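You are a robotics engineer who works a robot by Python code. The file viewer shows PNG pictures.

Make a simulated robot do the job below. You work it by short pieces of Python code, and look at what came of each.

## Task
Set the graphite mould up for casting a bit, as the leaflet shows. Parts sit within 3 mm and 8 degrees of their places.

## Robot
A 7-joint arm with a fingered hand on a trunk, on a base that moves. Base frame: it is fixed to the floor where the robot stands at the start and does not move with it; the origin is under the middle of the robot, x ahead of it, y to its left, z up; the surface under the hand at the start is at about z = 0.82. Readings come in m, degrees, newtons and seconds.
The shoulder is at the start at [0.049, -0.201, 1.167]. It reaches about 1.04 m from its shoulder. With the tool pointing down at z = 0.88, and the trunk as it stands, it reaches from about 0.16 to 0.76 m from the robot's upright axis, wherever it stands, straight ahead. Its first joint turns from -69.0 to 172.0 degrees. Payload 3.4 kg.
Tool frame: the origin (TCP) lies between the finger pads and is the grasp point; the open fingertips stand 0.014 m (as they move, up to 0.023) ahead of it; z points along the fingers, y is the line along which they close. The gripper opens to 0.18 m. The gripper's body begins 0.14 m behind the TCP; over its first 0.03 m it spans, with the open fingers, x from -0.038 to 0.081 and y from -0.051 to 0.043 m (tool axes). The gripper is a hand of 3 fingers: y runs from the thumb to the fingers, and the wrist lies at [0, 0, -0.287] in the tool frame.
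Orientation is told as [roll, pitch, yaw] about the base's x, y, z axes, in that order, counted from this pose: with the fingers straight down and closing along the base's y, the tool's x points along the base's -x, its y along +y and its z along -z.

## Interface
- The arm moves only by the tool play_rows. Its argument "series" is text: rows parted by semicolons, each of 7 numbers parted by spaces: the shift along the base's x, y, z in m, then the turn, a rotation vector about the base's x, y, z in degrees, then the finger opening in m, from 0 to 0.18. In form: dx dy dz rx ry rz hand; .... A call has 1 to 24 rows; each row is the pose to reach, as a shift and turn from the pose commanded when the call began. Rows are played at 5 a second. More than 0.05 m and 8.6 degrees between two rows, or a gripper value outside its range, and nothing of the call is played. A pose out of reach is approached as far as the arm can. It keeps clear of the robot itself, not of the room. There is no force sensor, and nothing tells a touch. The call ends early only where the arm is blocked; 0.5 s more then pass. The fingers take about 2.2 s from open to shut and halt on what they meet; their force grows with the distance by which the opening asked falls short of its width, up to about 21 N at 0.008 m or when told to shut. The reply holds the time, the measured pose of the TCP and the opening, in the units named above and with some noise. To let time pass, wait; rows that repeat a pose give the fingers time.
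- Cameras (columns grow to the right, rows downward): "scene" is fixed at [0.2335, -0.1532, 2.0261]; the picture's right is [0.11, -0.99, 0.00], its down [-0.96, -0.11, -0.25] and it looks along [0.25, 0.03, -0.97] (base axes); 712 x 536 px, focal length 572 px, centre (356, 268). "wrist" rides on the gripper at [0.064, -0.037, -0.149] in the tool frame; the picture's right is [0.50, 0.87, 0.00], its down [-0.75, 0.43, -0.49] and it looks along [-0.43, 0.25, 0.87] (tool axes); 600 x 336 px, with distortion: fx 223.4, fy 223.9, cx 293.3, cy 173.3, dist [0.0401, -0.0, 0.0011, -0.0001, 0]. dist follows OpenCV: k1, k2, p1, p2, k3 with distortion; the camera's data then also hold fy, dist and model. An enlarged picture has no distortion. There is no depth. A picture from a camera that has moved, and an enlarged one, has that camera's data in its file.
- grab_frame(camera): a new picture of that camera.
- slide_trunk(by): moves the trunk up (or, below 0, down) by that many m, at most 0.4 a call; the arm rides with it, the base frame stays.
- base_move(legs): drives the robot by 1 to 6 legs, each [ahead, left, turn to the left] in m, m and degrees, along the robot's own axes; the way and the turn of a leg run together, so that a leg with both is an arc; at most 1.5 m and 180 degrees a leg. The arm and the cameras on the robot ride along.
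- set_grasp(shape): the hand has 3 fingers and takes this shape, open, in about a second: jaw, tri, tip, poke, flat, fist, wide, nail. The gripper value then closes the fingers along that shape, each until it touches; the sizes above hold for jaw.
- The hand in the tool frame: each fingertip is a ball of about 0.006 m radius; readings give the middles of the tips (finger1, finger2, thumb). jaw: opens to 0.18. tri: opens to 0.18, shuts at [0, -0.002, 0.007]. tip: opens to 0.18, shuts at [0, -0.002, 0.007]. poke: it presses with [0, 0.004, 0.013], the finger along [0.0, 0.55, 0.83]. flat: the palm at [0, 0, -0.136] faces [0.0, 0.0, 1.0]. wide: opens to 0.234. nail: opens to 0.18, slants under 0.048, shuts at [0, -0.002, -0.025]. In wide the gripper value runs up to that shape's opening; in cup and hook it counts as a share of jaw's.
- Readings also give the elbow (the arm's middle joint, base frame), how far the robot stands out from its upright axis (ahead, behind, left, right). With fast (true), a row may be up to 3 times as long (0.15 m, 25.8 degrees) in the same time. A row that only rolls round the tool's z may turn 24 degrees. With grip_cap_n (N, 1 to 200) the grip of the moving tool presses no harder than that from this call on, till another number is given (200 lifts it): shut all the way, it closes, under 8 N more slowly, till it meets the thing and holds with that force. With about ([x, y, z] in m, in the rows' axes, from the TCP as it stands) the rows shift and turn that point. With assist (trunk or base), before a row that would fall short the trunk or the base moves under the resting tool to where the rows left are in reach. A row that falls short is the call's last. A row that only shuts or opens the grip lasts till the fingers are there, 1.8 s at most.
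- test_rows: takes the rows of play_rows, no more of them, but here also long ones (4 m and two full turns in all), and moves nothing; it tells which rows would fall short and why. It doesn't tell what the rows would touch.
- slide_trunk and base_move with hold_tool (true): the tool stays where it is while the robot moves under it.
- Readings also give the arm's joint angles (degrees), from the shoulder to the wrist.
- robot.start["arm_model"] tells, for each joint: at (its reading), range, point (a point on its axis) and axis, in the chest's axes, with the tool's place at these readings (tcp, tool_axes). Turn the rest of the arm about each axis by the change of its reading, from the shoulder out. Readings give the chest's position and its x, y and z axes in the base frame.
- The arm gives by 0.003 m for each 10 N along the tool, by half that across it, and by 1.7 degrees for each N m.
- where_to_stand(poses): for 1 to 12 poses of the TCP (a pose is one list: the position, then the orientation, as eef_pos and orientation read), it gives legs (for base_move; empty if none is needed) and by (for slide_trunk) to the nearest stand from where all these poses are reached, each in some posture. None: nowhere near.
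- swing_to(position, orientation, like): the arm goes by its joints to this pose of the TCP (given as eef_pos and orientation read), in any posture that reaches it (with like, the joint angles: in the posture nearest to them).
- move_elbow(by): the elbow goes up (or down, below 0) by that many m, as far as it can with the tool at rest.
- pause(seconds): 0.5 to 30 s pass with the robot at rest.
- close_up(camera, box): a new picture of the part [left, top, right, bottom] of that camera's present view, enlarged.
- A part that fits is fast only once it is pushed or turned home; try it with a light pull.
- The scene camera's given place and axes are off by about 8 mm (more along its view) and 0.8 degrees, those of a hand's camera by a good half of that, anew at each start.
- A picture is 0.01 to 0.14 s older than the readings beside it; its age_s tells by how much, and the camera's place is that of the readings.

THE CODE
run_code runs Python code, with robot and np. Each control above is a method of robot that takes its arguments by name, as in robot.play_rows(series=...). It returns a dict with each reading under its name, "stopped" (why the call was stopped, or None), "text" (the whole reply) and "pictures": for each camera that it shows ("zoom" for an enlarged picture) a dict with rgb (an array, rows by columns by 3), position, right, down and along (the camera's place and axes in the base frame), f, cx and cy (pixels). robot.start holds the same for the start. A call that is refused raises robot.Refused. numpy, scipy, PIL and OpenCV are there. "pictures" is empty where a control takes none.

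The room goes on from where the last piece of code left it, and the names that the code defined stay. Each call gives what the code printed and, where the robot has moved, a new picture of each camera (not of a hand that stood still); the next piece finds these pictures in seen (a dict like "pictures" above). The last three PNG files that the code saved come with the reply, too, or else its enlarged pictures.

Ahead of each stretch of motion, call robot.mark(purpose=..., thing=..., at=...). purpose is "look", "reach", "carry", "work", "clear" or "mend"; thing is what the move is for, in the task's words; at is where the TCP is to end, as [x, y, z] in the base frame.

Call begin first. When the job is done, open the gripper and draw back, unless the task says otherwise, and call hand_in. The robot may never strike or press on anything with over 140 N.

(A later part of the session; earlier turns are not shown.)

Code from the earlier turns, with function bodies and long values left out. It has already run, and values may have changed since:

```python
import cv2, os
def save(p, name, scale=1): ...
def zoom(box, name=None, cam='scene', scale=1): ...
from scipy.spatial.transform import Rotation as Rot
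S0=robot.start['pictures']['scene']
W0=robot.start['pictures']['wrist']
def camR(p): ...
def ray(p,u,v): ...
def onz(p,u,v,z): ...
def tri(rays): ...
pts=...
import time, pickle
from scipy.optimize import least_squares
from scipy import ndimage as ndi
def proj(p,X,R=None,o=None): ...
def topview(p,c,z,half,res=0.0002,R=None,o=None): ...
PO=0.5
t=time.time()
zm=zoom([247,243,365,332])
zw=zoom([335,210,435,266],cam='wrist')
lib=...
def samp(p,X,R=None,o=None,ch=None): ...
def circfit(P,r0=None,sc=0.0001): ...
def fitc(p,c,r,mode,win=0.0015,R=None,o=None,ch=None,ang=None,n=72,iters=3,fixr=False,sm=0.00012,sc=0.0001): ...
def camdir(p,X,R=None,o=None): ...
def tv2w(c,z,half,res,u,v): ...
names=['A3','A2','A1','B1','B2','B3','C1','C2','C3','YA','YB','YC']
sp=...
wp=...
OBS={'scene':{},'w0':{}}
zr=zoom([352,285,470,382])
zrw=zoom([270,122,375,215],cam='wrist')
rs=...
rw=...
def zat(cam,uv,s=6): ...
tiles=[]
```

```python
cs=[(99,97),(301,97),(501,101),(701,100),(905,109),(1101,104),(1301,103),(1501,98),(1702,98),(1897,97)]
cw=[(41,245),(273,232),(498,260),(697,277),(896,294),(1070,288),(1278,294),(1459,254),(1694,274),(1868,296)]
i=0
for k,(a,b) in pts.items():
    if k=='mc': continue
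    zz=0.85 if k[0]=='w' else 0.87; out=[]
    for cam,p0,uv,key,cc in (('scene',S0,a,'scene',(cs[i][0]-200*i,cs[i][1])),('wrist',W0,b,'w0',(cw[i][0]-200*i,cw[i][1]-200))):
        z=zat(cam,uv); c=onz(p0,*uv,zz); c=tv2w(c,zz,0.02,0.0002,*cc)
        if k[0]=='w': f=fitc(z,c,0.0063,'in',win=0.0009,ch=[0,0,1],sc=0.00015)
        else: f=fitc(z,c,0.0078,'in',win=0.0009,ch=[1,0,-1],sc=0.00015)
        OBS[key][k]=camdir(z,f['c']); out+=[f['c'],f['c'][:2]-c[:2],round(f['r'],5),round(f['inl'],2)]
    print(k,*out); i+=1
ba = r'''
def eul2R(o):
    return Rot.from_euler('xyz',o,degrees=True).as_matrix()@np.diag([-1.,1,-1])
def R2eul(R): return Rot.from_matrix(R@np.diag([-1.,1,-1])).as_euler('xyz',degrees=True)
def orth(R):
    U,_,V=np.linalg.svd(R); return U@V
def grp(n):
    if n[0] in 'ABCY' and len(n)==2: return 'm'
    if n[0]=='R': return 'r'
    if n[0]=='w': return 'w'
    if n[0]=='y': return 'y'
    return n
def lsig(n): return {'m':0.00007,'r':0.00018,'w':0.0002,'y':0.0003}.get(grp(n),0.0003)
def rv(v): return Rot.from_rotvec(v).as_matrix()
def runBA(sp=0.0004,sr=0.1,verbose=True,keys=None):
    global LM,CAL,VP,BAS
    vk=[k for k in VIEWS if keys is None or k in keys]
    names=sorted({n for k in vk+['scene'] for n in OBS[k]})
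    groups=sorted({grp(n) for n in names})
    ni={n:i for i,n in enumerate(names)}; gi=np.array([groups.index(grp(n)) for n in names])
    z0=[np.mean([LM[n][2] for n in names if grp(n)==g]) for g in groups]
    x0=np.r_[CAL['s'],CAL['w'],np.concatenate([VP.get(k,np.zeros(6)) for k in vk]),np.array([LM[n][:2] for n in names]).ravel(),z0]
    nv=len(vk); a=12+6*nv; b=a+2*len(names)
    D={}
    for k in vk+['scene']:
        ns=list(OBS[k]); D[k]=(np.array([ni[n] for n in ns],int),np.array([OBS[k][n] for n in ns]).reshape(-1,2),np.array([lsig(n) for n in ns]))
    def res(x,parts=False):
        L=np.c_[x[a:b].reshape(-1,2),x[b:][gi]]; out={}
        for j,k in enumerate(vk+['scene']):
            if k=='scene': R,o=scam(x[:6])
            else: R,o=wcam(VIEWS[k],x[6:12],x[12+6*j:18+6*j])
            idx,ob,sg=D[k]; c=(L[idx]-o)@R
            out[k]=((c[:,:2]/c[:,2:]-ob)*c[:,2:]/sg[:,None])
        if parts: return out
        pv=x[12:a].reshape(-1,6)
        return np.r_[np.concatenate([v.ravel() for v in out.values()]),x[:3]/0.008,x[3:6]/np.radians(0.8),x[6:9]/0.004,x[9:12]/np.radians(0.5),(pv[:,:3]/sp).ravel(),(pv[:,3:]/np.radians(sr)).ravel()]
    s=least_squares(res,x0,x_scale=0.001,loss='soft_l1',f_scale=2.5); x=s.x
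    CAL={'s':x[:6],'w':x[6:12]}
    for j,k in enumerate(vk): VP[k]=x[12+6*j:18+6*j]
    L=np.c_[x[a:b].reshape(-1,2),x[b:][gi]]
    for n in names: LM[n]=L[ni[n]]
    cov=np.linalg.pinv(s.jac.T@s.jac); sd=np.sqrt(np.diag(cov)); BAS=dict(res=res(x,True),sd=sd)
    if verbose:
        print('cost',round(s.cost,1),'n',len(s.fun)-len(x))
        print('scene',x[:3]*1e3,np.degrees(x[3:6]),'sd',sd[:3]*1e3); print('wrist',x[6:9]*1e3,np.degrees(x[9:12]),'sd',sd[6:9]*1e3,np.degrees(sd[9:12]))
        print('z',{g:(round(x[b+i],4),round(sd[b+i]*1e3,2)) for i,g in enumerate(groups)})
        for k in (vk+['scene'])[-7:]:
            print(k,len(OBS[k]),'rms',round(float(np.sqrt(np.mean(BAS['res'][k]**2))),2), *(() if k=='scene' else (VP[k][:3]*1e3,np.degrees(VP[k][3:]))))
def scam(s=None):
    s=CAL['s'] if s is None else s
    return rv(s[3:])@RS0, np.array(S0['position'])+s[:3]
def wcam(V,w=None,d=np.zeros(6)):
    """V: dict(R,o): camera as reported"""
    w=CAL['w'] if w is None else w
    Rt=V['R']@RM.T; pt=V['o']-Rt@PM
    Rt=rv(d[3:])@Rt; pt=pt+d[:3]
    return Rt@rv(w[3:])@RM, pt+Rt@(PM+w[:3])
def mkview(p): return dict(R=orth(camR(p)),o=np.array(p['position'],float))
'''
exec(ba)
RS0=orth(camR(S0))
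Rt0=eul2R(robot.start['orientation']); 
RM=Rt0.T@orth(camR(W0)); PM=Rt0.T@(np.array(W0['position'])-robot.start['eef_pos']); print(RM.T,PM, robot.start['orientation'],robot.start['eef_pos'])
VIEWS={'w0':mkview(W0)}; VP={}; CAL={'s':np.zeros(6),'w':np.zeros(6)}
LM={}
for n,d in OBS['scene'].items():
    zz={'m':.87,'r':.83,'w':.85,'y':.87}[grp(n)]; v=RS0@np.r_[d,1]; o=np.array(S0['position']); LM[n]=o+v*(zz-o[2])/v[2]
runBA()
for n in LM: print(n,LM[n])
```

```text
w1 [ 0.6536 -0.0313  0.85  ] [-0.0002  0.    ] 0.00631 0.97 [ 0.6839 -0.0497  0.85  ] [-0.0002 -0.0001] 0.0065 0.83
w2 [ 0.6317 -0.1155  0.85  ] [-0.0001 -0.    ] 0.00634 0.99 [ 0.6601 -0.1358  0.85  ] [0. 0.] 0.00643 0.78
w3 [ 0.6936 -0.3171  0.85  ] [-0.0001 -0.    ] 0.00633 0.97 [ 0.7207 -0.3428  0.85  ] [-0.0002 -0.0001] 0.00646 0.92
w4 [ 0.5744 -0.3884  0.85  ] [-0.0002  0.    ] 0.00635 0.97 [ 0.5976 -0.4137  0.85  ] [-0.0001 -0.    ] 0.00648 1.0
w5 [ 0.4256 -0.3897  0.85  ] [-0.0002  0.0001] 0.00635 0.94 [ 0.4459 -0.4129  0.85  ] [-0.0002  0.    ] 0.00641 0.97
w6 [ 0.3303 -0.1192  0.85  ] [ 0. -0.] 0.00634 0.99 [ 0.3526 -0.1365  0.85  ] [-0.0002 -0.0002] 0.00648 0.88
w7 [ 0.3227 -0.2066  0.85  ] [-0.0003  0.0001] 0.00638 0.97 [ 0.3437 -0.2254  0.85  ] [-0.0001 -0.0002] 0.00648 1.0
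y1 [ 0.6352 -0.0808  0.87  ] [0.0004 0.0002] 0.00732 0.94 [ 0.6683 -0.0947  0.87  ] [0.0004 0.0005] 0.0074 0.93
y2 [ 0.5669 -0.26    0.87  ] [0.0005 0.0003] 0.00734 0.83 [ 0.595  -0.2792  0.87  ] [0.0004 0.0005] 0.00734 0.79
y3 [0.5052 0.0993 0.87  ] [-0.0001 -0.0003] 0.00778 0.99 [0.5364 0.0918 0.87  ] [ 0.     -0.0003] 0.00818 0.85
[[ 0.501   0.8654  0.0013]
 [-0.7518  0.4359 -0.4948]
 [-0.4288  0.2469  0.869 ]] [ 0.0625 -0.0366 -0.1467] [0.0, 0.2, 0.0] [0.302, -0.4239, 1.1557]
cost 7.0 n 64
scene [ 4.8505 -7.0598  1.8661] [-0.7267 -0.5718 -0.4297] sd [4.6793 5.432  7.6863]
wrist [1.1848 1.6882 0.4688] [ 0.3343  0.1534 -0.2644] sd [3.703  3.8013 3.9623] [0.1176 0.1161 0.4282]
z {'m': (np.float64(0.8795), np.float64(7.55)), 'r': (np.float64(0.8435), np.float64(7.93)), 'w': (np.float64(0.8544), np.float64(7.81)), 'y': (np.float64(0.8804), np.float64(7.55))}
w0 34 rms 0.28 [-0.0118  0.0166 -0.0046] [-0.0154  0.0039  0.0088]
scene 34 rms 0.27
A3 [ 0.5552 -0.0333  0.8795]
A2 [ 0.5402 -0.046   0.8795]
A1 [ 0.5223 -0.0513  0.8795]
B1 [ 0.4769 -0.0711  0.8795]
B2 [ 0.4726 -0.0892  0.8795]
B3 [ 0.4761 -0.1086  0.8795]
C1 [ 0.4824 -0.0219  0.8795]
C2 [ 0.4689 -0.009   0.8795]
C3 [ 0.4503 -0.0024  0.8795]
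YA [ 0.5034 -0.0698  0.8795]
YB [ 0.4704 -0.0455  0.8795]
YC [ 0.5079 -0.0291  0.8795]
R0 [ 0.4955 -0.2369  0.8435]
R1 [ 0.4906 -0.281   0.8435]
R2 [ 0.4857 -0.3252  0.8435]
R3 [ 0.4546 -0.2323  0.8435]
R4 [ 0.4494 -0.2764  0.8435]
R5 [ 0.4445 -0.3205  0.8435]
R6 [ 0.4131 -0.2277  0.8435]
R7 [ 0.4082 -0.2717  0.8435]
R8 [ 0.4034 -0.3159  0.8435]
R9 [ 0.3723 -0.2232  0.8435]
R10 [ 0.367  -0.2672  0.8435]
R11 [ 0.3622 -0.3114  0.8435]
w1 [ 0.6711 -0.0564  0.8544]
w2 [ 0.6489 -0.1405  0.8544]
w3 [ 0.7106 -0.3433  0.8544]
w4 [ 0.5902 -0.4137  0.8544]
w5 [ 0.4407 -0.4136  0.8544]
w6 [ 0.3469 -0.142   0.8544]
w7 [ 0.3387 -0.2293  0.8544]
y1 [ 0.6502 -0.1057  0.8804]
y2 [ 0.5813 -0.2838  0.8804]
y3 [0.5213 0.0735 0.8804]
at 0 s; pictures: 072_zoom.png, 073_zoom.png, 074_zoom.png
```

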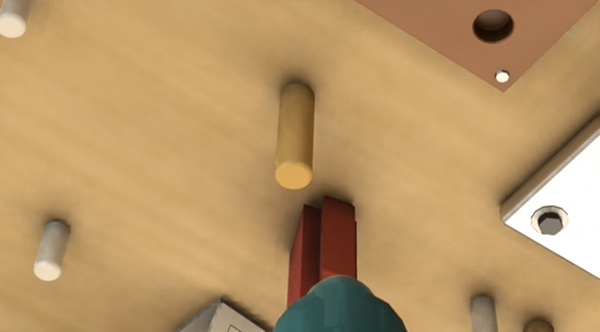

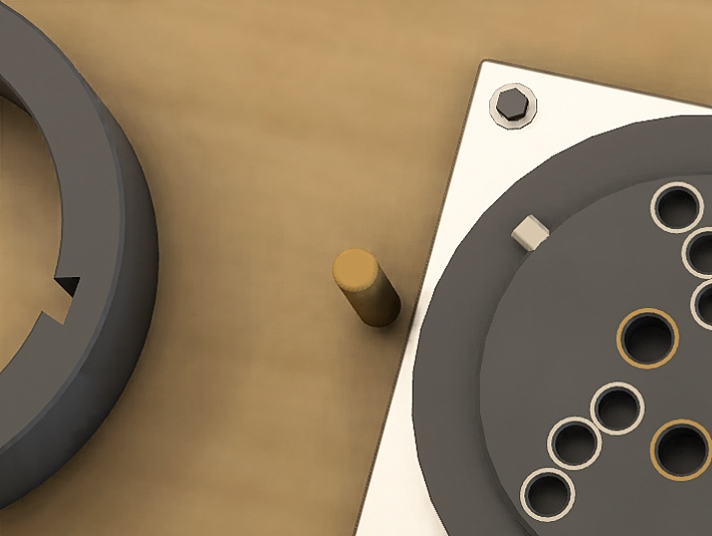

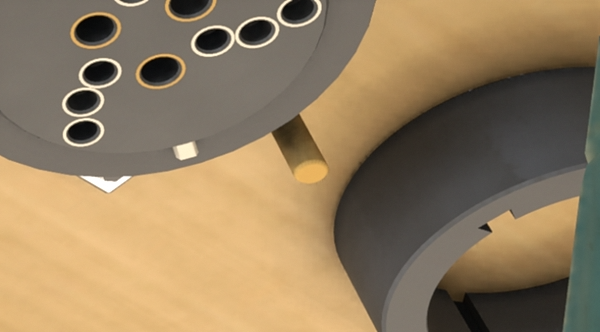

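```python
Rs,os_=scam()
def gam(im,g=0.45,mx=90): return (np.clip(im/mx,0,1)**g*255).astype(np.uint8)
zm=zoom([247,243,365,332])
tv=topview(zm,(0.5,-0.05),LM['A1'][2],0.065,0.000125,Rs,os_)
save(gam(tv.astype(float),0.8,50),'a.png')
Rw,ow=wcam(VIEWS['w0'],d=VP['w0'])
# pin bottoms: wrist top views at supposed table height
tiles=[]
for k in ['w4','w5','w6','w2','y2']:
    row=[]
    for cam,p0,R,o in (('scene',S0,Rs,os_),('wrist',W0,Rw,ow)):
        c=LM[k].copy(); c[2]=0.826
        z=zat(cam,proj(p0,c,R,o)[0]); t=topview(z,c,0.826,0.015,0.0001,R,o).copy()
        cv2.circle(t,(150,150),63 if k[0]=='w' else 78,(255,0,0),1); row.append(t)
    tiles.append(np.vstack(row))
save(np.hstack(tiles),'b.png')
```

```text
at 0 s; pictures: a.png, b.png
```

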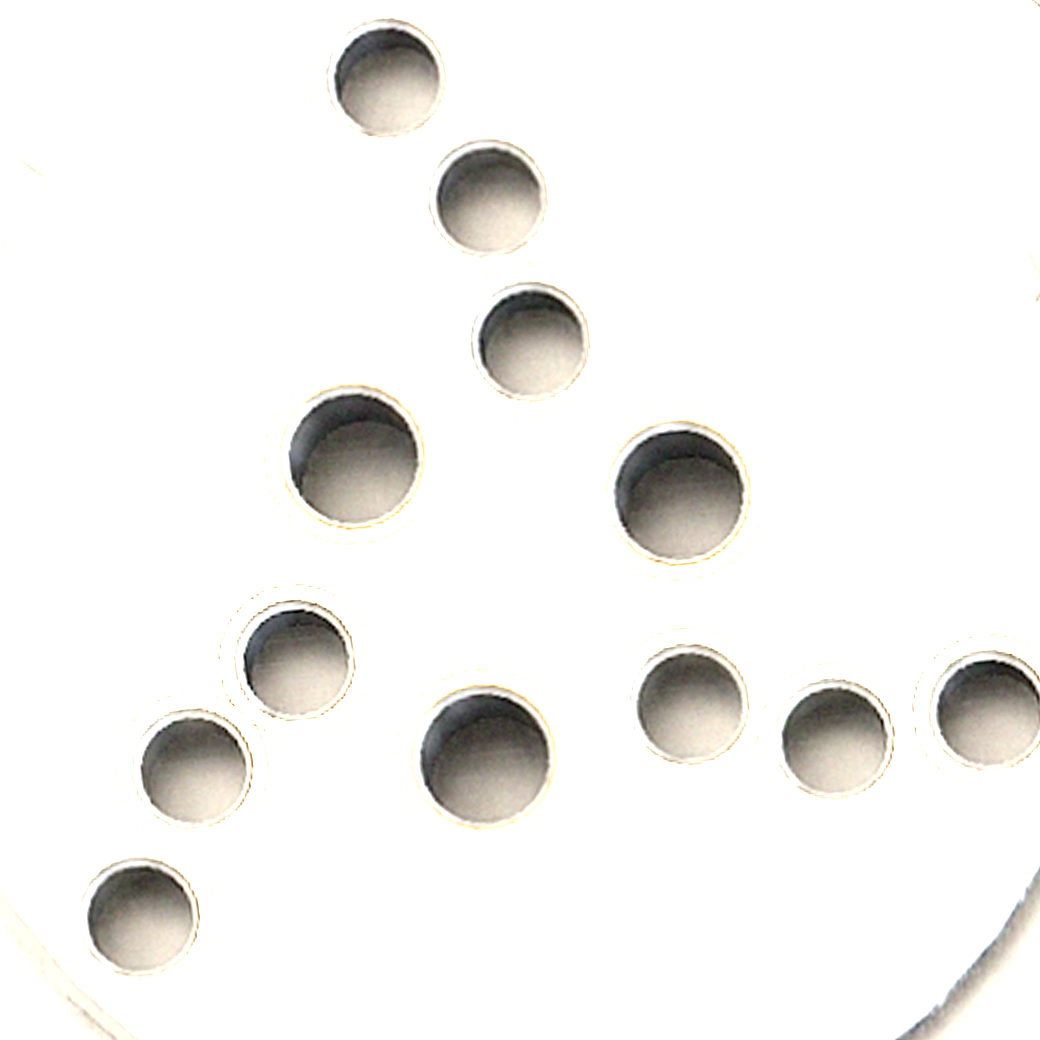

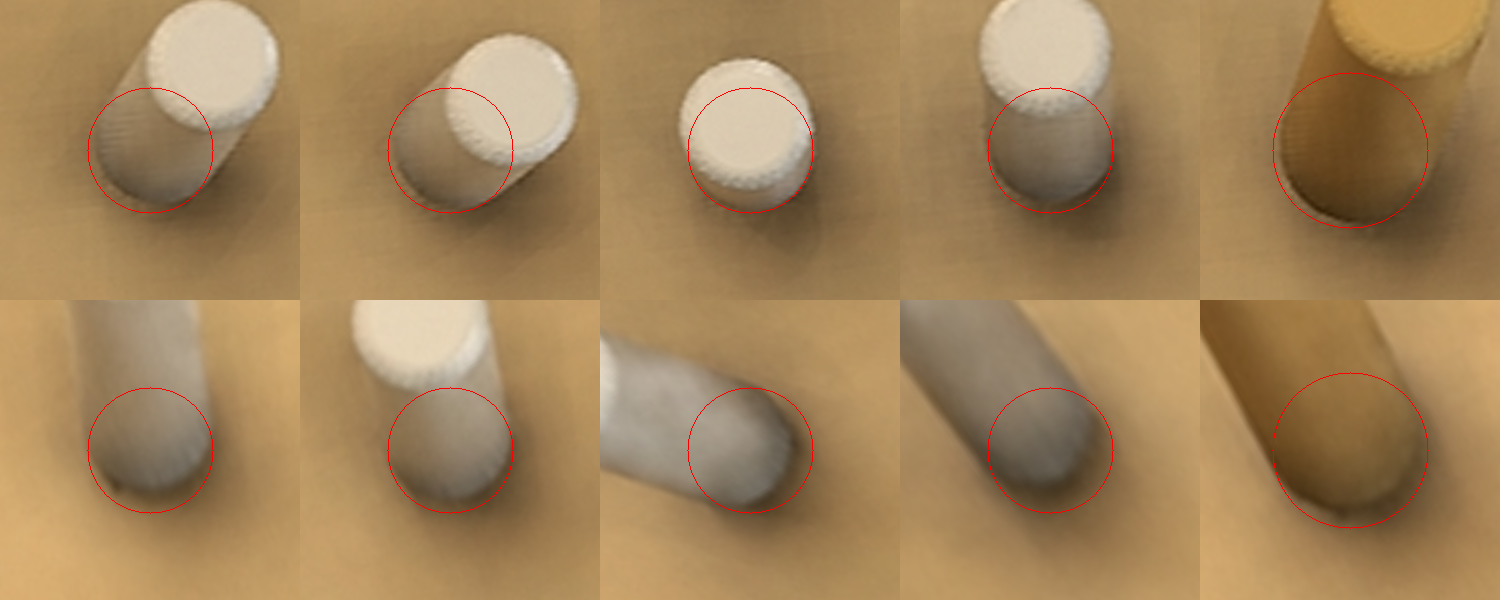

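```python
mot = r'''
def Ry(yaw): return eul2R([0,0,yaw])
def mkrows(wps,step=0.042,astep=7.5,ease=True,start=None):
    """wps: list of (pos,R,opening[,step]); a rounded path through them, as absolute poses"""
    st=CMD if start is None else start
    P=[st['p']]; RR=[st['R']]; G=[st['g']]; T=[0.]
    for w in wps:
        p,R,g=np.array(w[0],float),w[1],w[2]; s=w[3] if len(w)>3 else step
        a=np.degrees(np.linalg.norm(Rot.from_matrix(R@RR[-1].T).as_rotvec()))
        T.append(T[-1]+max(np.linalg.norm(p-P[-1])/s,a/astep,abs(g-G[-1])/0.018,1e-3)); P.append(p); RR.append(R); G.append(g)
    tot=T[-1]
    if ease and tot>2.0:
        n=int(np.ceil(tot+1.0)); w=np.ones(n); w[0]=w[-1]=0.5
    else: n=max(1,int(np.ceil(tot-1e-6))); w=np.ones(n)
    ts=np.cumsum(w)/w.sum()*tot; out=[]
    for t in ts:
        k=min(np.searchsorted(T,t-1e-9),len(T)-1); k=max(k,1); u=(t-T[k-1])/(T[k]-T[k-1])
        out.append((P[k-1]+u*(P[k]-P[k-1]),rv(u*Rot.from_matrix(RR[k]@RR[k-1].T).as_rotvec())@RR[k-1],G[k-1]+u*(G[k]-G[k-1])))
    return out
def ser(rows,st=None):
    st=CMD if st is None else st
    return '; '.join(' '.join('%.5f'%v for v in np.r_[p-st['p'],np.degrees(Rot.from_matrix(R@st['R'].T).as_rotvec()),max(g,0)]) for p,R,g in rows)
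LOG=[]
def show(r):
    print('t',r['t'],'pos',r['eef_pos'],'err',np.round((np.array(r['eef_pos'])-CMD['p'])*1e3,1),'ori',r['orientation'],'w',r['width'],'stopped',r['stopped'])
def play(rows,quiet=False,**kw):
    global LAST
    for i in range(0,len(rows),24):
        ch=rows[i:i+24]
        r=robot.play_rows(series=ser(ch),**kw); LAST=r
        CMD.update(p=ch[-1][0].copy(),R=ch[-1][1].copy(),g=ch[-1][2])
        LOG.append((dict(CMD),{k:v for k,v in r.items() if k!='pictures'}))
        if not quiet: show(r)
        if r['stopped']: print('STOPPED',r['text']); raise RuntimeError('stopped')
    return r
def test(rows): return robot.test_rows(series=ser(rows))['text']
'''
exec(mot)
CMD=dict(p=np.array(robot.start['eef_pos'],float),R=eul2R([0,0,0]),g=0.18)
for nm,p in dict(w5=(.44,-.414,.86),w9=(.44,-.65,.86),w3=(.71,-.343,.86),w1=(.67,-.056,.86),w6=(.347,-.142,.86),y3=(.52,.074,.88),mould=(.49,-.05,1.0),ring=(.51,.255,.86),steel=(.8,-.5,.87),funnel=(.82,.34,.87)).items():
    print(nm,test([(np.array(p),Ry(0),0.1)]))
rows=mkrows([((0.4407,-0.4136,0.925),Ry(0),0.034)])
print(len(rows),test(rows))
```

```text
w5 every row is in reach
fingertips at the last pose, as now bent (base frame): [[0.357, -0.364, 0.855], [0.523, -0.364, 0.855], [0.44, -0.508, 0.855]]
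w9 every row is in reach
fingertips at the last pose, as now bent (base frame): [[0.357, -0.6, 0.855], [0.523, -0.6, 0.855], [0.44, -0.744, 0.855]]
w3 every row is in reach
fingertips at the last pose, as now bent (base frame): [[0.627, -0.293, 0.855], [0.793, -0.293, 0.855], [0.71, -0.437, 0.855]]
w1 would fall short: row 1 (row 1: joint 1, 2 at its end (1 is at the shoulder); short by 0.108 m and 0.0 degrees; another posture of the arm reaches the last pose; with assist the robot looks for a place from which the rows are in reach)
fingertips at the last pose, as now bent (base frame): [[0.587, -0.006, 0.855], [0.753, -0.006, 0.855], [0.67, -0.15, 0.855]]
w6 every row is in reach
fingertips at the last pose, as now bent (base frame): [[0.264, -0.092, 0.855], [0.43, -0.092, 0.855], [0.347, -0.236, 0.855]]
y3 would fall short: row 1 (row 1: joint 1, 2 at its end (1 is at the shoulder); short by 0.145 m and 0.0 degrees; another posture of the arm reaches the last pose; with assist the robot looks for a place from which the rows are in reach)
fingertips at the last pose, as now bent (base frame): [[0.437, 0.124, 0.875], [0.603, 0.124, 0.875], [0.52, -0.02, 0.875]]
mould every row is in reach
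fingertips at the last pose, as now bent (base frame): [[0.407, 0.0, 0.995], [0.573, 0.0, 0.995], [0.49, -0.144, 0.995]]
ring would fall short: row 1 (row 1: joint 1, 2 at its end (1 is at the shoulder); short by 0.325 m and 0.0 degrees; another posture of the arm reaches the last pose; with assist the robot looks for a place from which the rows are in reach)
fingertips at the last pose, as now bent (base frame): [[0.427, 0.305, 0.855], [0.593, 0.305, 0.855], [0.51, 0.161, 0.855]]
steel would fall short: row 1 (row 1: joint 1, 2 at its end (1 is at the shoulder); short by 0.095 m and 0.0 degrees; the last pose is in reach with the trunk moved by -0.2 m; with assist the robot looks for a place from which the rows are in reach)
fingertips at the last pose, as now bent (base frame): [[0.717, -0.45, 0.865], [0.883, -0.45, 0.865], [0.8, -0.594, 0.865]]
funnel would fall short: row 1 (row 1: joint 1, 2 at its end (1 is at the shoulder); short by 0.525 m and 0.0 degrees; no clear posture reaches the last pose from here; it does with the base 0.212 m ahead and 0.212 to the left; with assist the robot looks for a place from which the rows are in reach)
fingertips at the last pose, as now bent (base frame): [[0.737, 0.39, 0.865], [0.903, 0.39, 0.865], [0.82, 0.246, 0.865]]
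10 every row is in reach
fingertips at the last pose, as now bent (base frame): [[0.358, -0.364, 0.92], [0.524, -0.363, 0.92], [0.441, -0.508, 0.92]]
at 0 s; pictures: scene, wrist
```

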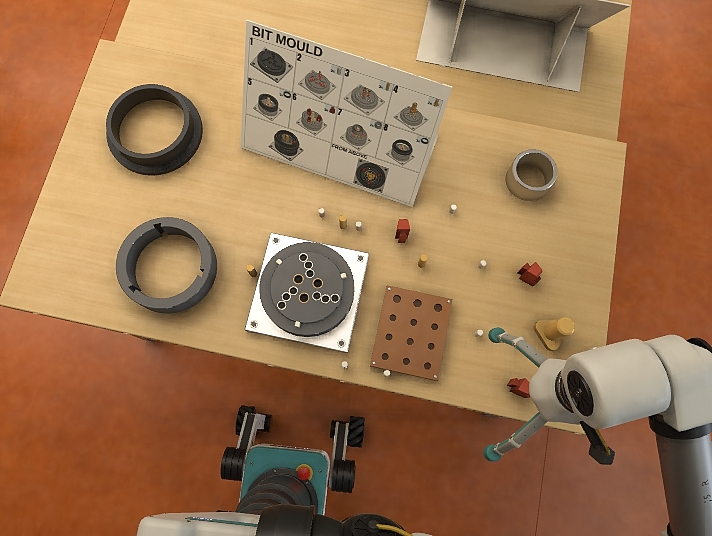

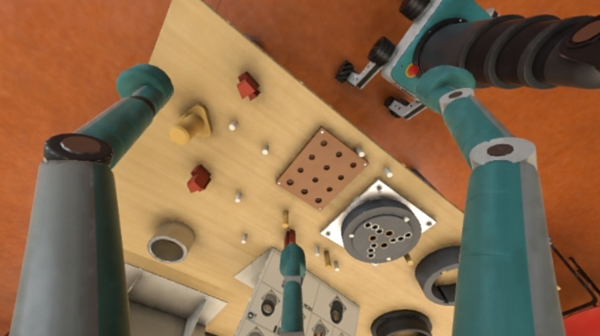

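```python
P=dict(w5=(.44,-.414,.86),w9=(.44,-.65,.86),w3=(.71,-.343,.86),w1=(.67,-.056,.86),w6=(.347,-.142,.86),y3=(.52,.074,.88),mould=(.49,-.05,1.0),mould2=(.45,0,.89),core=(.47,-.57,.88),r3=(.34,-.5,.86))
print(robot.where_to_stand(poses=[list(p)+[0,0,0] for p in P.values()])['text'])
print(robot.where_to_stand(poses=[list(p)+[0,0,0] for p in list(P.values())+[(.51,.255,.86),(.8,-.5,.87)]])['text'])
print(robot.where_to_stand(poses=[list(p)+[0,0,0] for p in [(.49,-.05,1.05),(.49,-.05,.97),(.82,.34,.87),(.82,.34,1.05)]])['text'])
import itertools
for z in (0.87,):
  for x in (.35,.45,.55,.65,.75):
    s=''
    for y in (-.9,-.8,-.7,-.6,-.5,-.4,-.3,-.2,-.1,0,.1,.2):
        t=test([(np.array((.44,-.41,.93)),Ry(0),0.03),(np.array((x,y,z)),Ry(0),0.03)])
        s+=' ok  ' if t.startswith('every') else (' post' if 'another posture' in t else (' trnk' if 'trunk moved' in t else ' --- '))
    print(x,s)
```

```text
legs: []
by: -0.2
legs: [[0.075, -0.075, 0.0]]
by: -0.2
legs: [[0.225, 0.3, 0.0]]
by: 0.0
0.35  trnk ok   ok   ok   ok   ok   ok   ok   ok   post post post
0.45  trnk ok   ok   ok   ok   ok   ok   ok   ok   post post post
0.55  ---  trnk ok   ok   ok   ok   ok   ok   ok   post post post
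0.65  trnk ---  trnk ok   ok   ok   ok   ok   post post post post
0.75  ---  trnk ---  trnk trnk post post post post post trnk trnk
at 0 s; pictures: scene, wrist
```

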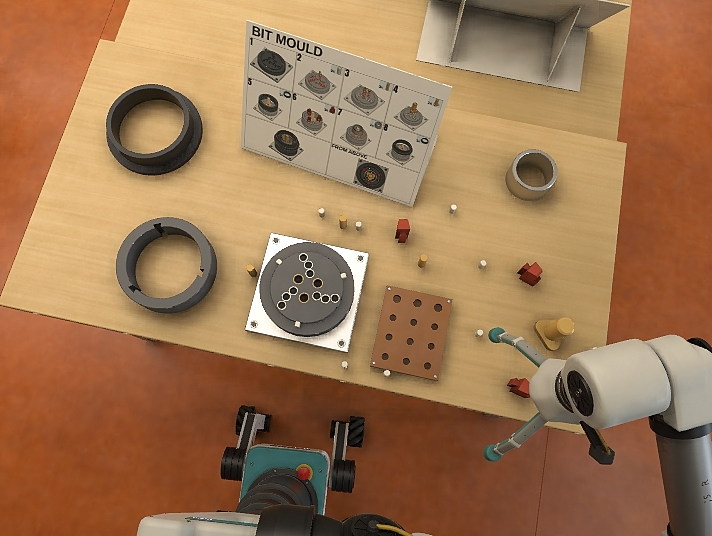

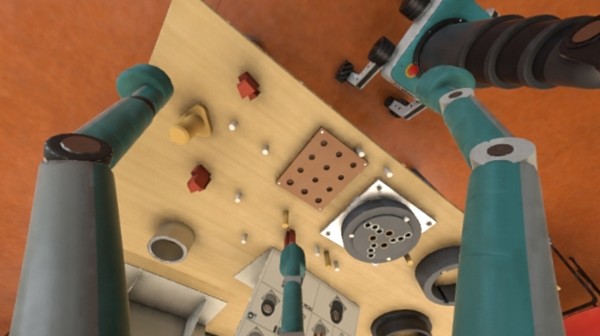

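```python
AM=robot.start['arm_model']; q0=np.array(AM['at']); QR=np.array(AM['range']); AP=np.array(AM['point']); AX=np.array(AM['axis']); AX/=np.linalg.norm(AX,axis=1)[:,None]
TA=orth(np.array(AM['tool_axes']).T)
def fk(q,pts=False):
    R=np.eye(3); t=np.zeros(3); out=[]
    for i in range(7):
        out.append(R@AP[i]+t)
        Ri=rv(AX[i]*np.radians(q[i]-q0[i])); t=R@(AP[i]-Ri@AP[i])+t; R=R@Ri
    p=R@np.array(AM['tcp'])+t
    return (p,R@TA,np.array(out)) if pts else (p,R@TA)
CH0=(np.array(robot.start['chest position']),orth(np.array(robot.start['chest axes']).T))
print(CH0[1]@fk(q0)[0]+CH0[0], R2eul(CH0[1]@fk(q0)[1]))
def ik(p,R,ch,qs,wq=0.02):
    pc=ch[1].T@(np.array(p)-ch[0]); Rc=ch[1].T@R; mid=QR.mean(1); hw=(QR[:,1]-QR[:,0])/2
    def f(q):
        a,b=fk(q); return np.r_[(a-pc)*100,Rot.from_matrix(b@Rc.T).as_rotvec()*30,wq*((q-mid)/hw)**5*10]
    s=least_squares(f,np.clip(qs,QR[:,0]+.1,QR[:,1]-.1),bounds=(QR[:,0],QR[:,1]))
    return s.x,np.linalg.norm(s.fun[:3])*10,np.min(np.minimum(s.x-QR[:,0],QR[:,1]-s.x))
def chest(dx,dy,th):
    Rz=rv([0,0,np.radians(th)]); return (Rz@CH0[0]+[dx,dy,0],Rz@CH0[1])
for b in [(0,0,0),(0.03,0.15,0)]:
    print(b)
    for k,p in P.items():
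        s=''
        for qs in (q0,[80,40,-60,80,60,60,0],[100,50,-60,80,-60,-60,0]):
            q,e,m=ik(p,Ry(0),chest(*b),np.array(qs,float)); s+=' | %s e%.0f m%.0f'%(np.round(q),e,m)
        print(k,s)
Rs,os_=scam(); Rw,ow=wcam(VIEWS['w0'],d=VP['w0'])
def ray2(p,u,v,R,o):
    oo,d=ray(p,u,v); return o,R@camR(p).T@d
def onz2(p,u,v,z,R,o):
    oo,d=ray2(p,u,v,R,o); return oo+d*(z-oo[2])/d[2]
for k,a,z in [('ring',(164,263),.88),('funnel',(150,123),.89),('steel',(535,170),.88),('core',(566,325),.90),('w9',(596,345),.855),('tabFL',(0,305),.827),('tabFR',(585,434),.827),('leafL',(241,149),.827),('leafR',(414,207),.827),('wheel',(355,416),.08),('wheel',(250,405),.08),('leg',(150,342),0),('leg',(490,415),0)]:
    print(k,onz2(S0,*a,z,Rs,os_))
print(onz2(W0,250,42,0,Rw,ow),onz2(W0,410,168,0,Rw,ow))
```

```text
[ 0.3015 -0.4174  1.1594] [-0.2959 -0.006   0.0574]
(0, 0, 0)
w5  | [ 93.  83. -90. 106. -91.  87. 112.] e0 m28 | [ 93.  83. -90. 106. -91.  87. 112.] e0 m28 | [ 90.  85. -87. 128.  88. -88. -47.] e0 m16
w9  | [ 79.  89. -76.  73. -90.  87.  74.] e0 m28 | [-12. 109. -13.  74. -62.  67.  69.] e0 m38 | [ -4. 105.  -8.  96. 103. -72. -86.] e0 m42
w3  | [  98.   40. -100.   48.  -83.   85.   98.] e0 m30 | [  98.   40. -100.   48.  -83.   85.   98.] e0 m30 | [  99.   42. -100.   73.   95.  -84.  -60.] e0 m31
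w1  | [-66. 147.  59.  83. -70.  63. 132.] e57 m0 | [ 100.   21. -102.   61.  -81.   83.  130.] e0 m32 | [ 101.   22. -101.   85.   96.  -82.  -28.] e0 m33
w6  | [-48. 137.  43. 131. -81.  59. 165.] e0 m7 | [-48. 137.  43. 131. -81.  59. 165.] e0 m7 | [  59.   46.  -55.  144.   86. -115.    1.] e27 m0
y3  | [-66. 147.  68. 104. -76.  62. 156.] e76 m0 | [ 106.   16. -101.  108.   97.  -79.    0.] e0 m36 | [ 106.   16. -101.  108.   97.  -79.    0.] e0 m36
mould  | [-62. 147.  78.  99. -71.  88. 154.] e0 m0 | [ 127.   31. -114.  100.  -65.   80.  151.] e0 m21 | [ 123.   34. -100.  120.  112.  -83.   -7.] e0 m24
mould2  | [-66. 147.  70. 110. -78.  71. 163.] e25 m0 | [ 109.   29. -102.  127.   96.  -79.    7.] e0 m17 | [ 109.   29. -102.  127.   96.  -79.    7.] e0 m17
core  | [ 95.  85. -90.  82. -90.  90.  86.] e0 m25 | [ 95.  85. -90.  82. -90.  90.  86.] e0 m25 | [ 91.  87. -86. 105.  90. -90. -72.] e0 m25
r3  | [ 30. 112. -46. 111. -77.  66.  96.] e0 m33 | [ 30. 112. -46. 111. -77.  66.  96.] e0 m33 | [ 36. 112. -47. 133.  95. -67. -62.] e0 m11
(0.03, 0.15, 0)
w5  | [  5. 110. -24.  93. -70.  65.  84.] e0 m37 | [  5. 110. -24.  93. -70.  65.  84.] e0 m37 | [ 13. 108. -25. 115. 100. -68. -72.] e0 m29
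w9  | [ 92.  83. -90.  39. -88.  87.  46.] e0 m28 | [-35. 111. -13.  44. -35.  69.  39.] e0 m31 | [ -30.  103.   13.   64.  110.  -75. -113.] e0 m36
w3  | [ 97.  49. -98.  41. -84.  86.  81.] e0 m29 | [ 97.  49. -98.  41. -84.  86.  81.] e0 m29 | [ 98.  52. -99.  66.  94. -85. -76.] e0 m30
w1  | [-63. 146.  47.  75. -63.  67. 119.] e0 m1 | [ 100.   40. -101.   74.  -84.   83.  123.] e0 m32 | [ 101.   42. -101.   97.   93.  -82.  -36.] e0 m33
w6  | [-14. 114.   5. 135. -84.  63. 138.] e0 m9 | [-14. 114.   5. 135. -84.  63. 138.] e0 m9 | [ 145.   77. -147.  144.   97.  -79.  -30.] e37 m0
y3  | [-61. 147.  59. 104. -74.  69. 152.] e0 m0 | [-59. 146.  62. 125. 100. -68.  -6.] e0 m1 | [ 107.   39. -102.  125.   94.  -81.   -5.] e0 m19
mould  | [-35. 131.  44. 110. -63.  76. 136.] e0 m16 | [-35. 131.  44. 110. -63.  76. 136.] e0 m16 | [ 127.   57. -104.  131.  111.  -89.  -19.] e0 m13
mould2  | [-47. 137.  45. 119. -73.  63. 151.] e0 m10 | [-46. 134.  50. 141.  99. -64.  -6.] e0 m3 | [ 109.   54. -103.  141.   94.  -83.   -4.] e0 m3
core  | [ 94.  86. -89.  58. -90.  90.  62.] e0 m25 | [-21. 111. -10.  60. -53.  70.  56.] e0 m36 | [-14. 104.   3.  81. 107. -75. -98.] e0 m40
r3  | [ 40. 113. -62.  91. -70.  66.  69.] e0 m34 | [ 40. 113. -62.  91. -70.  66.  69.] e0 m34 | [ 50. 113. -63. 113. 100. -69. -88.] e0 m31
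ring [0.5128 0.2516 0.88  ]
funnel [0.8212 0.3381 0.89  ]
steel [ 0.8057 -0.5111  0.88  ]
core [ 0.4658 -0.574   0.9   ]
w9 [ 0.4396 -0.6526  0.855 ]
tabFL [0.3981 0.5969 0.827 ]
tabFR [ 0.2609 -0.641   0.827 ]
leafL [0.8111 0.1468 0.827 ]
leafR [ 0.7124 -0.2588  0.827 ]
wheel [ 0.2548 -0.1822  0.08  ]
wheel [0.2544 0.1664 0.08  ]
leg [0.4331 0.5621 0.    ]
leg [ 0.3061 -0.645   0.    ]
[ 0.3323 -0.659  -0.    ] [0.4491 0.5389 0.    ]
at 0 s; pictures: none, as the robot has not moved
```

```python
p1=np.array([0.43,-0.414,1.0])
q,e,m=ik(p1,Ry(0),CH0,np.array([93,83,-90,106,-91,87,112.])); print(q,e,m)
# joint-straight path preview
for u in np.linspace(0,1,6):
    a,b=fk(q0+u*(q-q0)); print(CH0[1]@a+CH0[0],R2eul(CH0[1]@b))
robot.mark(purpose='reach',thing='first white pin',at=[0.441,-0.414,0.85])
r=robot.swing_to(position=p1.tolist(),orientation=[0,0,0],like=np.round(q,1).tolist()); LAST=r
print(r['text'])
CMD.update(p=p1.copy(),R=Ry(0))
```

```text
[ 125.6617   82.1877 -105.1635  104.5019  -82.3301  103.2413  112.665 ] 0.009007928342525087 11.758728151442568
[ 0.3015 -0.4174  1.1594] [-0.2959 -0.006   0.0574]
[ 0.3147 -0.4372  1.1151] [ 5.109  -0.6918 -4.3877]
[ 0.3393 -0.4371  1.0712] [ 8.7157 -0.425  -5.3984]
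[ 0.3707 -0.4247  1.0354] [ 9.3324 -0.0112 -3.9894]
[ 0.4026 -0.4124  1.0113] [ 6.3933  0.1649 -1.6623]
[ 0.43  -0.414  1.   ] [ 0.0008 -0.0013  0.0001]
t: 4.5
eef_pos: [0.4305, -0.414, 0.9995]
orientation: [0.0, 0.2, -0.3]
width: 0.1798
shape: jaw
fingertips: [[0.0831, 0.0477, 0.0069], [-0.0829, 0.0481, 0.0069], [0.0008, -0.0958, 0.0072]]
joint angles: [79.1, 80.6, -57.1, 105.1, -88.0, 108.0, 114.2]
elbow: [0.1334, -0.5789, 1.1791]
trunk travel left (down, up): [-0.275, 0.267]
robot x, y, heading: [-0.0027, 0.0021, -0.1]
stands out: [0.522, 0.256, 0.238, 0.655]
chest position: [0.0267, -0.0074, 1.1885]
chest axes: [[0.9969, 0.0005, -0.0783], [0.0, 1.0, 0.006], [0.0783, -0.0059, 0.9969]]
at 4 s; pictures: scene, wrist
```

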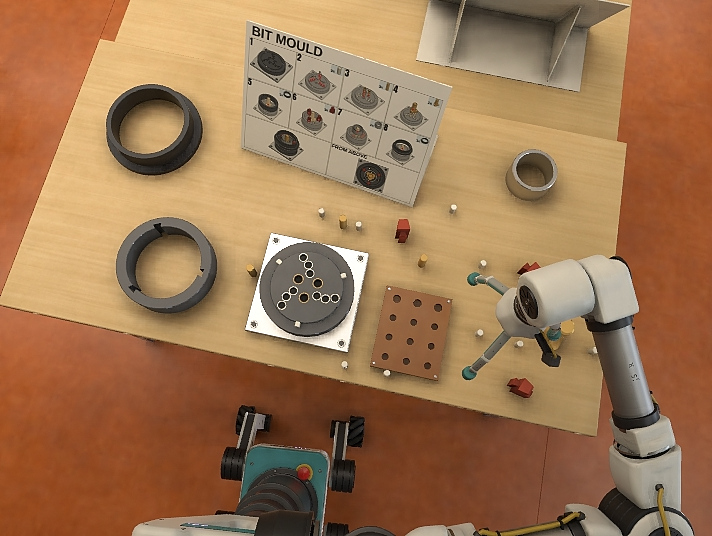

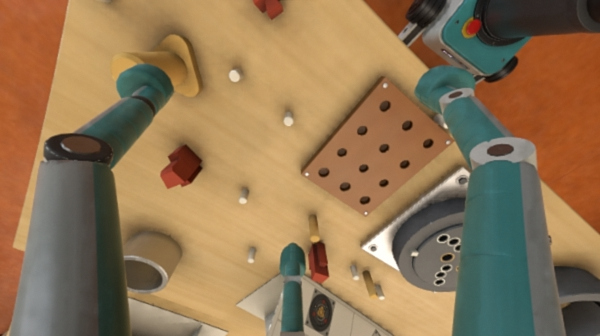

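```python
obs_src = r'''
def spec(n):
    g=grp(n)
    if g=='m': return (0.0085 if n[0]!='Y' else 0.0100),'ridge',None,0.0001
    if g=='r': return (0.0086 if int(n[1:])<3 else 0.0071),'out',[1,0,0],0.00013
    if g=='w': return 0.0063,'in',[0,0,1],0.00015
    if g=='y': return 0.0077,'in',[1,0,-1],0.00015
def coarse(p,c,r,mode,ch,R,o,rng):
    res=0.0002; half=r+rng+0.003
    t=topview(p,c,c[2],half,res,R,o).astype(np.float32); g=t.mean(2) if ch is None else t@np.array(ch,np.float32)
    m=int((r+0.002)/res); yy,xx=np.mgrid[-m:m+1,-m:m+1]*res; d=np.hypot(xx,yy)-r
    if mode=='ridge': k=np.exp(-(d/0.0006)**2)-0.5*np.exp(-((abs(d)-0.0014)/0.0005)**2)
    else: k=d*np.exp(-(d/0.0008)**2)*(1 if mode=='out' else -1)
    k-=k.mean()*0; s=cv2.filter2D(g-g.mean(),-1,k.astype(np.float32)); n=g.shape[0]
    i,j=np.mgrid[0:n,0:n]; s[np.hypot(i+.5-n/2,j+.5-n/2)*res>rng]=-1e9
    i,j=np.unravel_index(s.argmax(),s.shape); return tv2w(c,c[2],half,res,j+.5,i+.5)
def zooms_for(cam,p0,X,R,o,pad,s=None):
    W,H=(712,536) if cam=='scene' else (600,336)
    X=np.array(X); uv=proj(p0,X,R,o); dep=(X-o)@R[:,2]; rad=np.array(pad)*p0['f']/np.maximum(dep,.01)*1.15
    vis=[i for i in range(len(X)) if dep[i]>0.05 and rad[i]*.6<uv[i,0]<W-rad[i]*.6 and rad[i]*.6<uv[i,1]<H-rad[i]*.6]
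    out={}
    while vis:
        i=vis[0]; sc=s or (6 if cam=='scene' else float(np.clip(dep[i]/0.075,2.6,6))); w,h=W/sc,H/sc; g=[i]
        for j in sorted(vis[1:],key=lambda j:np.linalg.norm(uv[j]-uv[i])):
            gg=g+[j]; lo=(uv[gg]-rad[gg,None]).min(0); hi=(uv[gg]+rad[gg,None]).max(0)
            if hi[0]-lo[0]<w and hi[1]-lo[1]<h: g=gg
        lo=(uv[g]-rad[g,None]).min(0); hi=(uv[g]+rad[g,None]).max(0); z=zat(cam,(lo+hi)/2,sc)
        for j in g: out[j]=z; vis.remove(j)
    return out
GONE=set()
def observe(key,names=None,rng=0.003,cam='wrist',mininl=0.7,pic=None,verbose=True):
    p0=robot.grab_frame(camera=cam)['pictures'][cam]
    if cam=='wrist':
        VIEWS[key]=mkview(p0); R,o=wcam(VIEWS[key],d=VP.get(key,np.zeros(6))); OBS[key]={}; PICS[key]=p0; READ[key]={k:v for k,v in LAST.items() if k!='pictures'}
    else: R,o=scam()
    names=[n for n in (names or LM) if n not in GONE and grp(n) in 'mrwy' and (cam=='scene' or np.linalg.norm(LM[n]-o)<0.55)]
    Z=zooms_for(cam,p0,[LM[n] for n in names],R,o,[spec(n)[0]+rng+0.002 for n in names]); txt=''; tiles=[]
    for j,z in Z.items():
        n=names[j]; r,mode,ch,sc=spec(n)
        c=coarse(z,LM[n],r,mode,ch,R,o,rng); f=fitc(z,c,r,mode,win=0.0009,R=R,o=o,ch=ch,sc=sc)
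        ok=f is not None and f['inl']>=(mininl if mode!='ridge' else mininl-0.1) and abs(f['r']-r)<0.0006
        if ok: OBS[key][n]=camdir(z,f['c'],R,o); txt+='%s(%.1f,%.1f) '%(n,*((f['c']-LM[n])[:2]*1e3))
        else: txt+='[%s] '%n
        if pic:
            t=topview(z,LM[n],LM[n][2],0.016,0.0002,R,o).copy()
            if f is not None: cv2.circle(t,(int(round((LM[n][1]+.016-f['c'][1])/.0002*16-8)),int(round((LM[n][0]+.016-f['c'][0])/.0002*16-8))),int(f['r']/.0002*16),(0,255,0) if ok else (255,0,0),1,cv2.LINE_AA,4)
            cv2.putText(t,n,(2,12),0,0.45,(0,0,255),1); tiles.append(t)
    if verbose: print(txt)
    if pic and tiles:
        while len(tiles)%8: tiles.append(tiles[0]*0)
        save(np.vstack([np.hstack(tiles[i:i+8]) for i in range(0,len(tiles),8)]),pic)
'''
exec(obs_src); PICS={}; READ={'w0':{k:v for k,v in robot.start.items() if k!='pictures'}}
LM['w8']=onz2(seen['scene'],519.5,343.5,LM['w5'][2],Rs,os_); LM['w9']=onz2(seen['scene'],596,351,LM['w5'][2],Rs,os_)
observe('scene',['w8','w9'],rng=0.006,cam='scene',pic='b.png')
observe('w1',rng=0.007,pic='a.png')
runBA()
V=VIEWS['w1']; Rt=V['R']@RM.T; print(R2eul(Rt), Rt.T@(V['o']-LAST['eef_pos']))
```

```text
w8(-0.1,-1.4) w9(1.5,0.8) 
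A3(0.4,-0.2) A2(0.5,-0.2) A1(0.5,-0.1) YA(0.6,-0.1) [YC] [B1] [C1] [YB] [C2] [C3] B2(0.8,0.1) B3(0.8,0.1) R0(0.7,0.5) R1(0.7,0.7) R2(0.6,1.0) R4(0.9,0.7) R5(0.9,0.9) R3(0.7,0.6) R7(1.1,0.6) R6(1.2,0.5) R8(1.1,0.9) R11(1.4,0.9) R10(1.5,0.7) R9(1.1,0.6) w7(1.0,0.8) w2(0.3,0.5) [y1] w3(-0.6,1.2) [y2] w4(0.2,1.6) w5(0.9,1.6) w8(0.8,0.6) [w6] 
cost 13.5 n 112
scene [ 2.2233 -6.2687  7.5792] [-0.6208 -0.6509 -0.0104] sd [4.1457 4.465  4.3823]
wrist [0.4835 1.491  1.8278] [ 0.342   0.0993 -0.6578] sd [3.6193 3.7158 3.7491] [0.0871 0.0858 0.2507]
z {'m': (np.float64(0.8743), np.float64(4.01)), 'r': (np.float64(0.8377), np.float64(4.05)), 'w': (np.float64(0.849), np.float64(4.04)), 'y': (np.float64(0.8753), np.float64(4.03))}
w0 34 rms 0.31 [ 0.0348  0.1769 -0.0501] [0.0167 0.0151 0.0231]
w1 24 rms 0.35 [-0.0403 -0.1613  0.0324] [-0.0317 -0.013  -0.0008]
scene 36 rms 0.36
[-0.0148  0.3197 -0.2182] [ 0.0644 -0.036  -0.1474]
at 4 s; pictures: b.png, a.png
```

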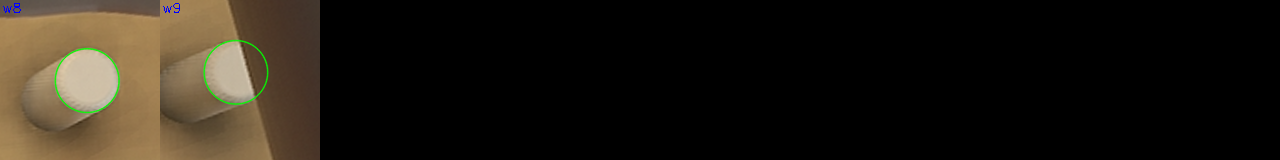

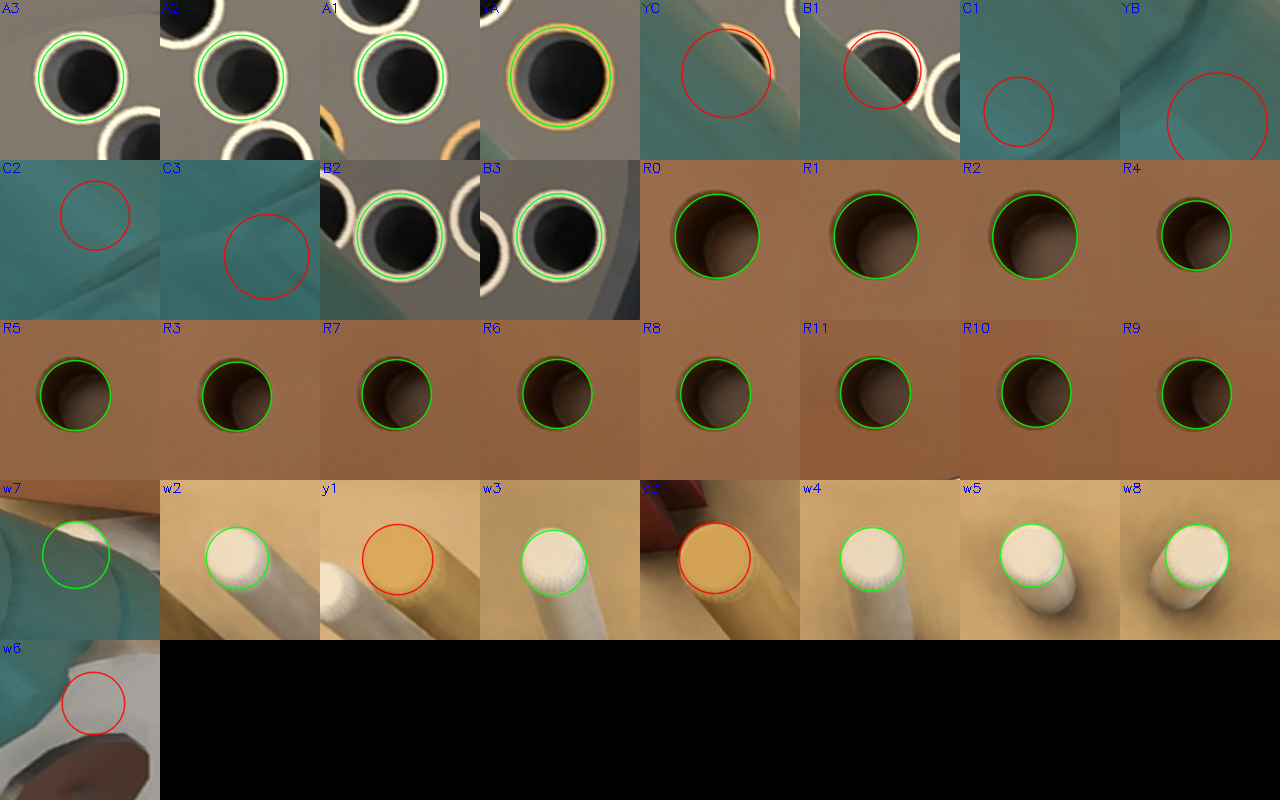

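```python
del OBS['w1']['w7']; runBA(verbose=False); print(LM['w5'],LM['w8'],LM['w9'])
rows=mkrows([((*LM['w5'][:2],0.895),Ry(0),0.030)]); print(len(rows),test(rows))
r=play(rows); print(r['text'])
z=zoom([200,90,390,260],'a.png',cam='wrist',scale=2)
```

```text
[ 0.4433 -0.4117  0.8487] [ 0.4293 -0.4958  0.8487] [ 0.4331 -0.6523  0.8487]
10 every row is in reach
fingertips at the last pose, as now bent (base frame): [[0.36, -0.364, 0.888], [0.526, -0.364, 0.888], [0.443, -0.508, 0.888]]
t 7.0 pos [0.4436, -0.4114, 0.8946] err [ 0.3  0.3 -0.4] ori [0.0, 0.2, -0.3] w 0.0352 stopped None
t: 7.0
eef_pos: [0.4436, -0.4114, 0.8946]
orientation: [0.0, 0.2, -0.3]
width: 0.0352
shape: jaw
fingertips: [[0.0175, 0.0105, 0.0055], [-0.017, 0.0101, 0.0052], [0.0003, -0.0199, 0.0062]]
joint angles: [69.1, 80.7, -61.9, 105.2, -93.2, 94.2, 113.6]
elbow: [0.1283, -0.5755, 1.1621]
joints allow a turn about the tool's z of: [60.0, -280.0]
trunk travel left (down, up): [-0.295, 0.247]
robot x, y, heading: [-0.0027, 0.0021, -0.1]
stands out: [0.515, 0.256, 0.238, 0.654]
chest position: [0.0267, -0.0074, 1.1885]
chest axes: [[0.9969, 0.0005, -0.0784], [0.0, 1.0, 0.006], [0.0784, -0.0059, 0.9969]]
at 7 s; pictures: scene, wrist, a.png
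```

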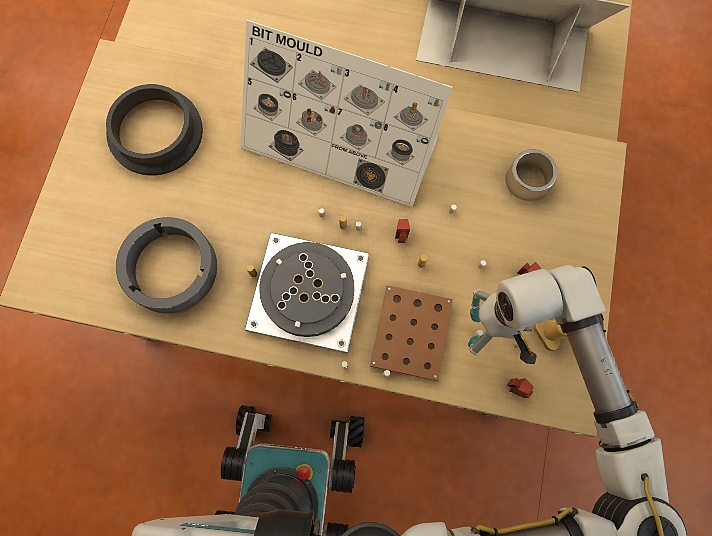

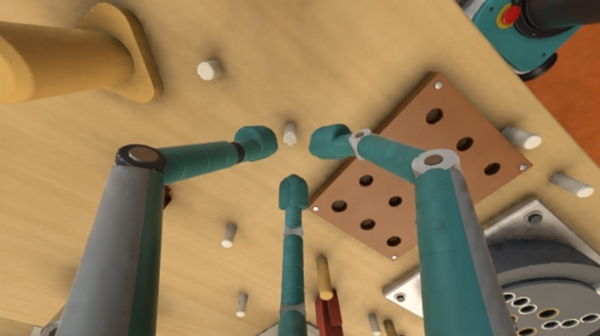

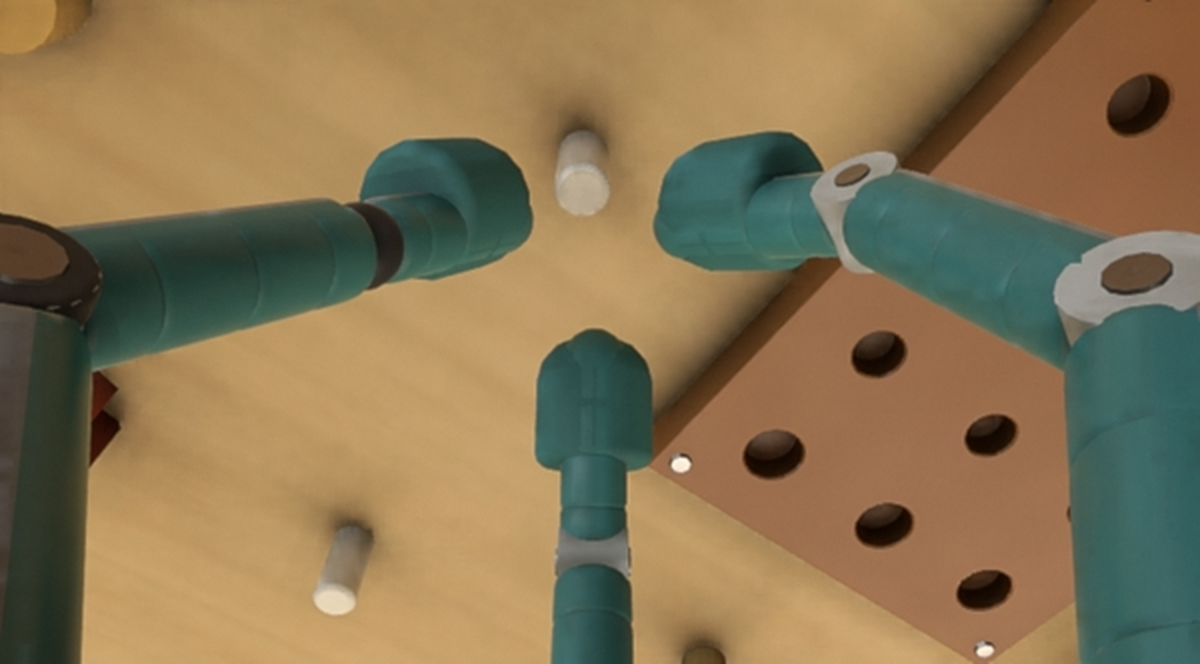

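```python
z=zoom([225,115,365,200],'a.png',cam='wrist',scale=2); 
z=zoom([255,165,335,235],'b.png',cam='wrist',scale=2); 
z=zoom([455,280,535,365],'c.png',scale=1.6)
observe('w2',rng=0.003); runBA()
V=VIEWS['w2']; Rt=V['R']@RM.T; print(R2eul(Rt), Rt.T@(V['o']-LAST['eef_pos']))
```

```text
B1(0.4,1.8) B2(0.4,1.7) YB(0.4,1.9) [YA] [B3] C1(0.5,2.0) C2(0.5,2.1) C3(0.5,2.1) R0(0.2,0.9) R1(0.1,0.7) [R3] R4(-0.1,0.8) R2(-0.1,0.5) R5(-0.3,0.6) [R6] [R7] [R8] R10(-0.3,1.0) R11(-0.4,0.8) R9(-0.4,1.2) w7(-0.4,1.2) w3(1.8,0.6) [y2] w4(0.2,0.2) w5(-0.4,0.4) w8(-0.7,0.2) [w6] 
cost 15.6 n 148
scene [ 2.2252 -5.7375  5.9355] [-0.6858 -0.6163  0.0731] sd [4.0735 4.3336 4.0788]
wrist [0.4728 1.3424 1.418 ] [ 0.3503  0.156  -0.7895] sd [3.6138 3.6965 3.683 ] [0.0707 0.0706 0.2233]
z {'m': (np.float64(0.8754), np.float64(3.78)), 'r': (np.float64(0.8389), np.float64(3.8)), 'w': (np.float64(0.8502), np.float64(3.79)), 'y': (np.float64(0.8764), np.float64(3.8))}
w0 34 rms 0.3 [ 0.0694  0.1924 -0.1163] [ 0.0127 -0.0128 -0.013 ]
w1 23 rms 0.31 [-0.3499 -0.0407  0.2426] [-0.0267 -0.0285 -0.0312]
w2 19 rms 0.27 [ 0.2643 -0.1357 -0.1357] [-0.0009  0.0465  0.0725]
scene 36 rms 0.36
[ 0.0128  0.3297 -0.3323] [ 0.0641 -0.0351 -0.1484]
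at 7 s; pictures: a.png, b.png, c.png
```

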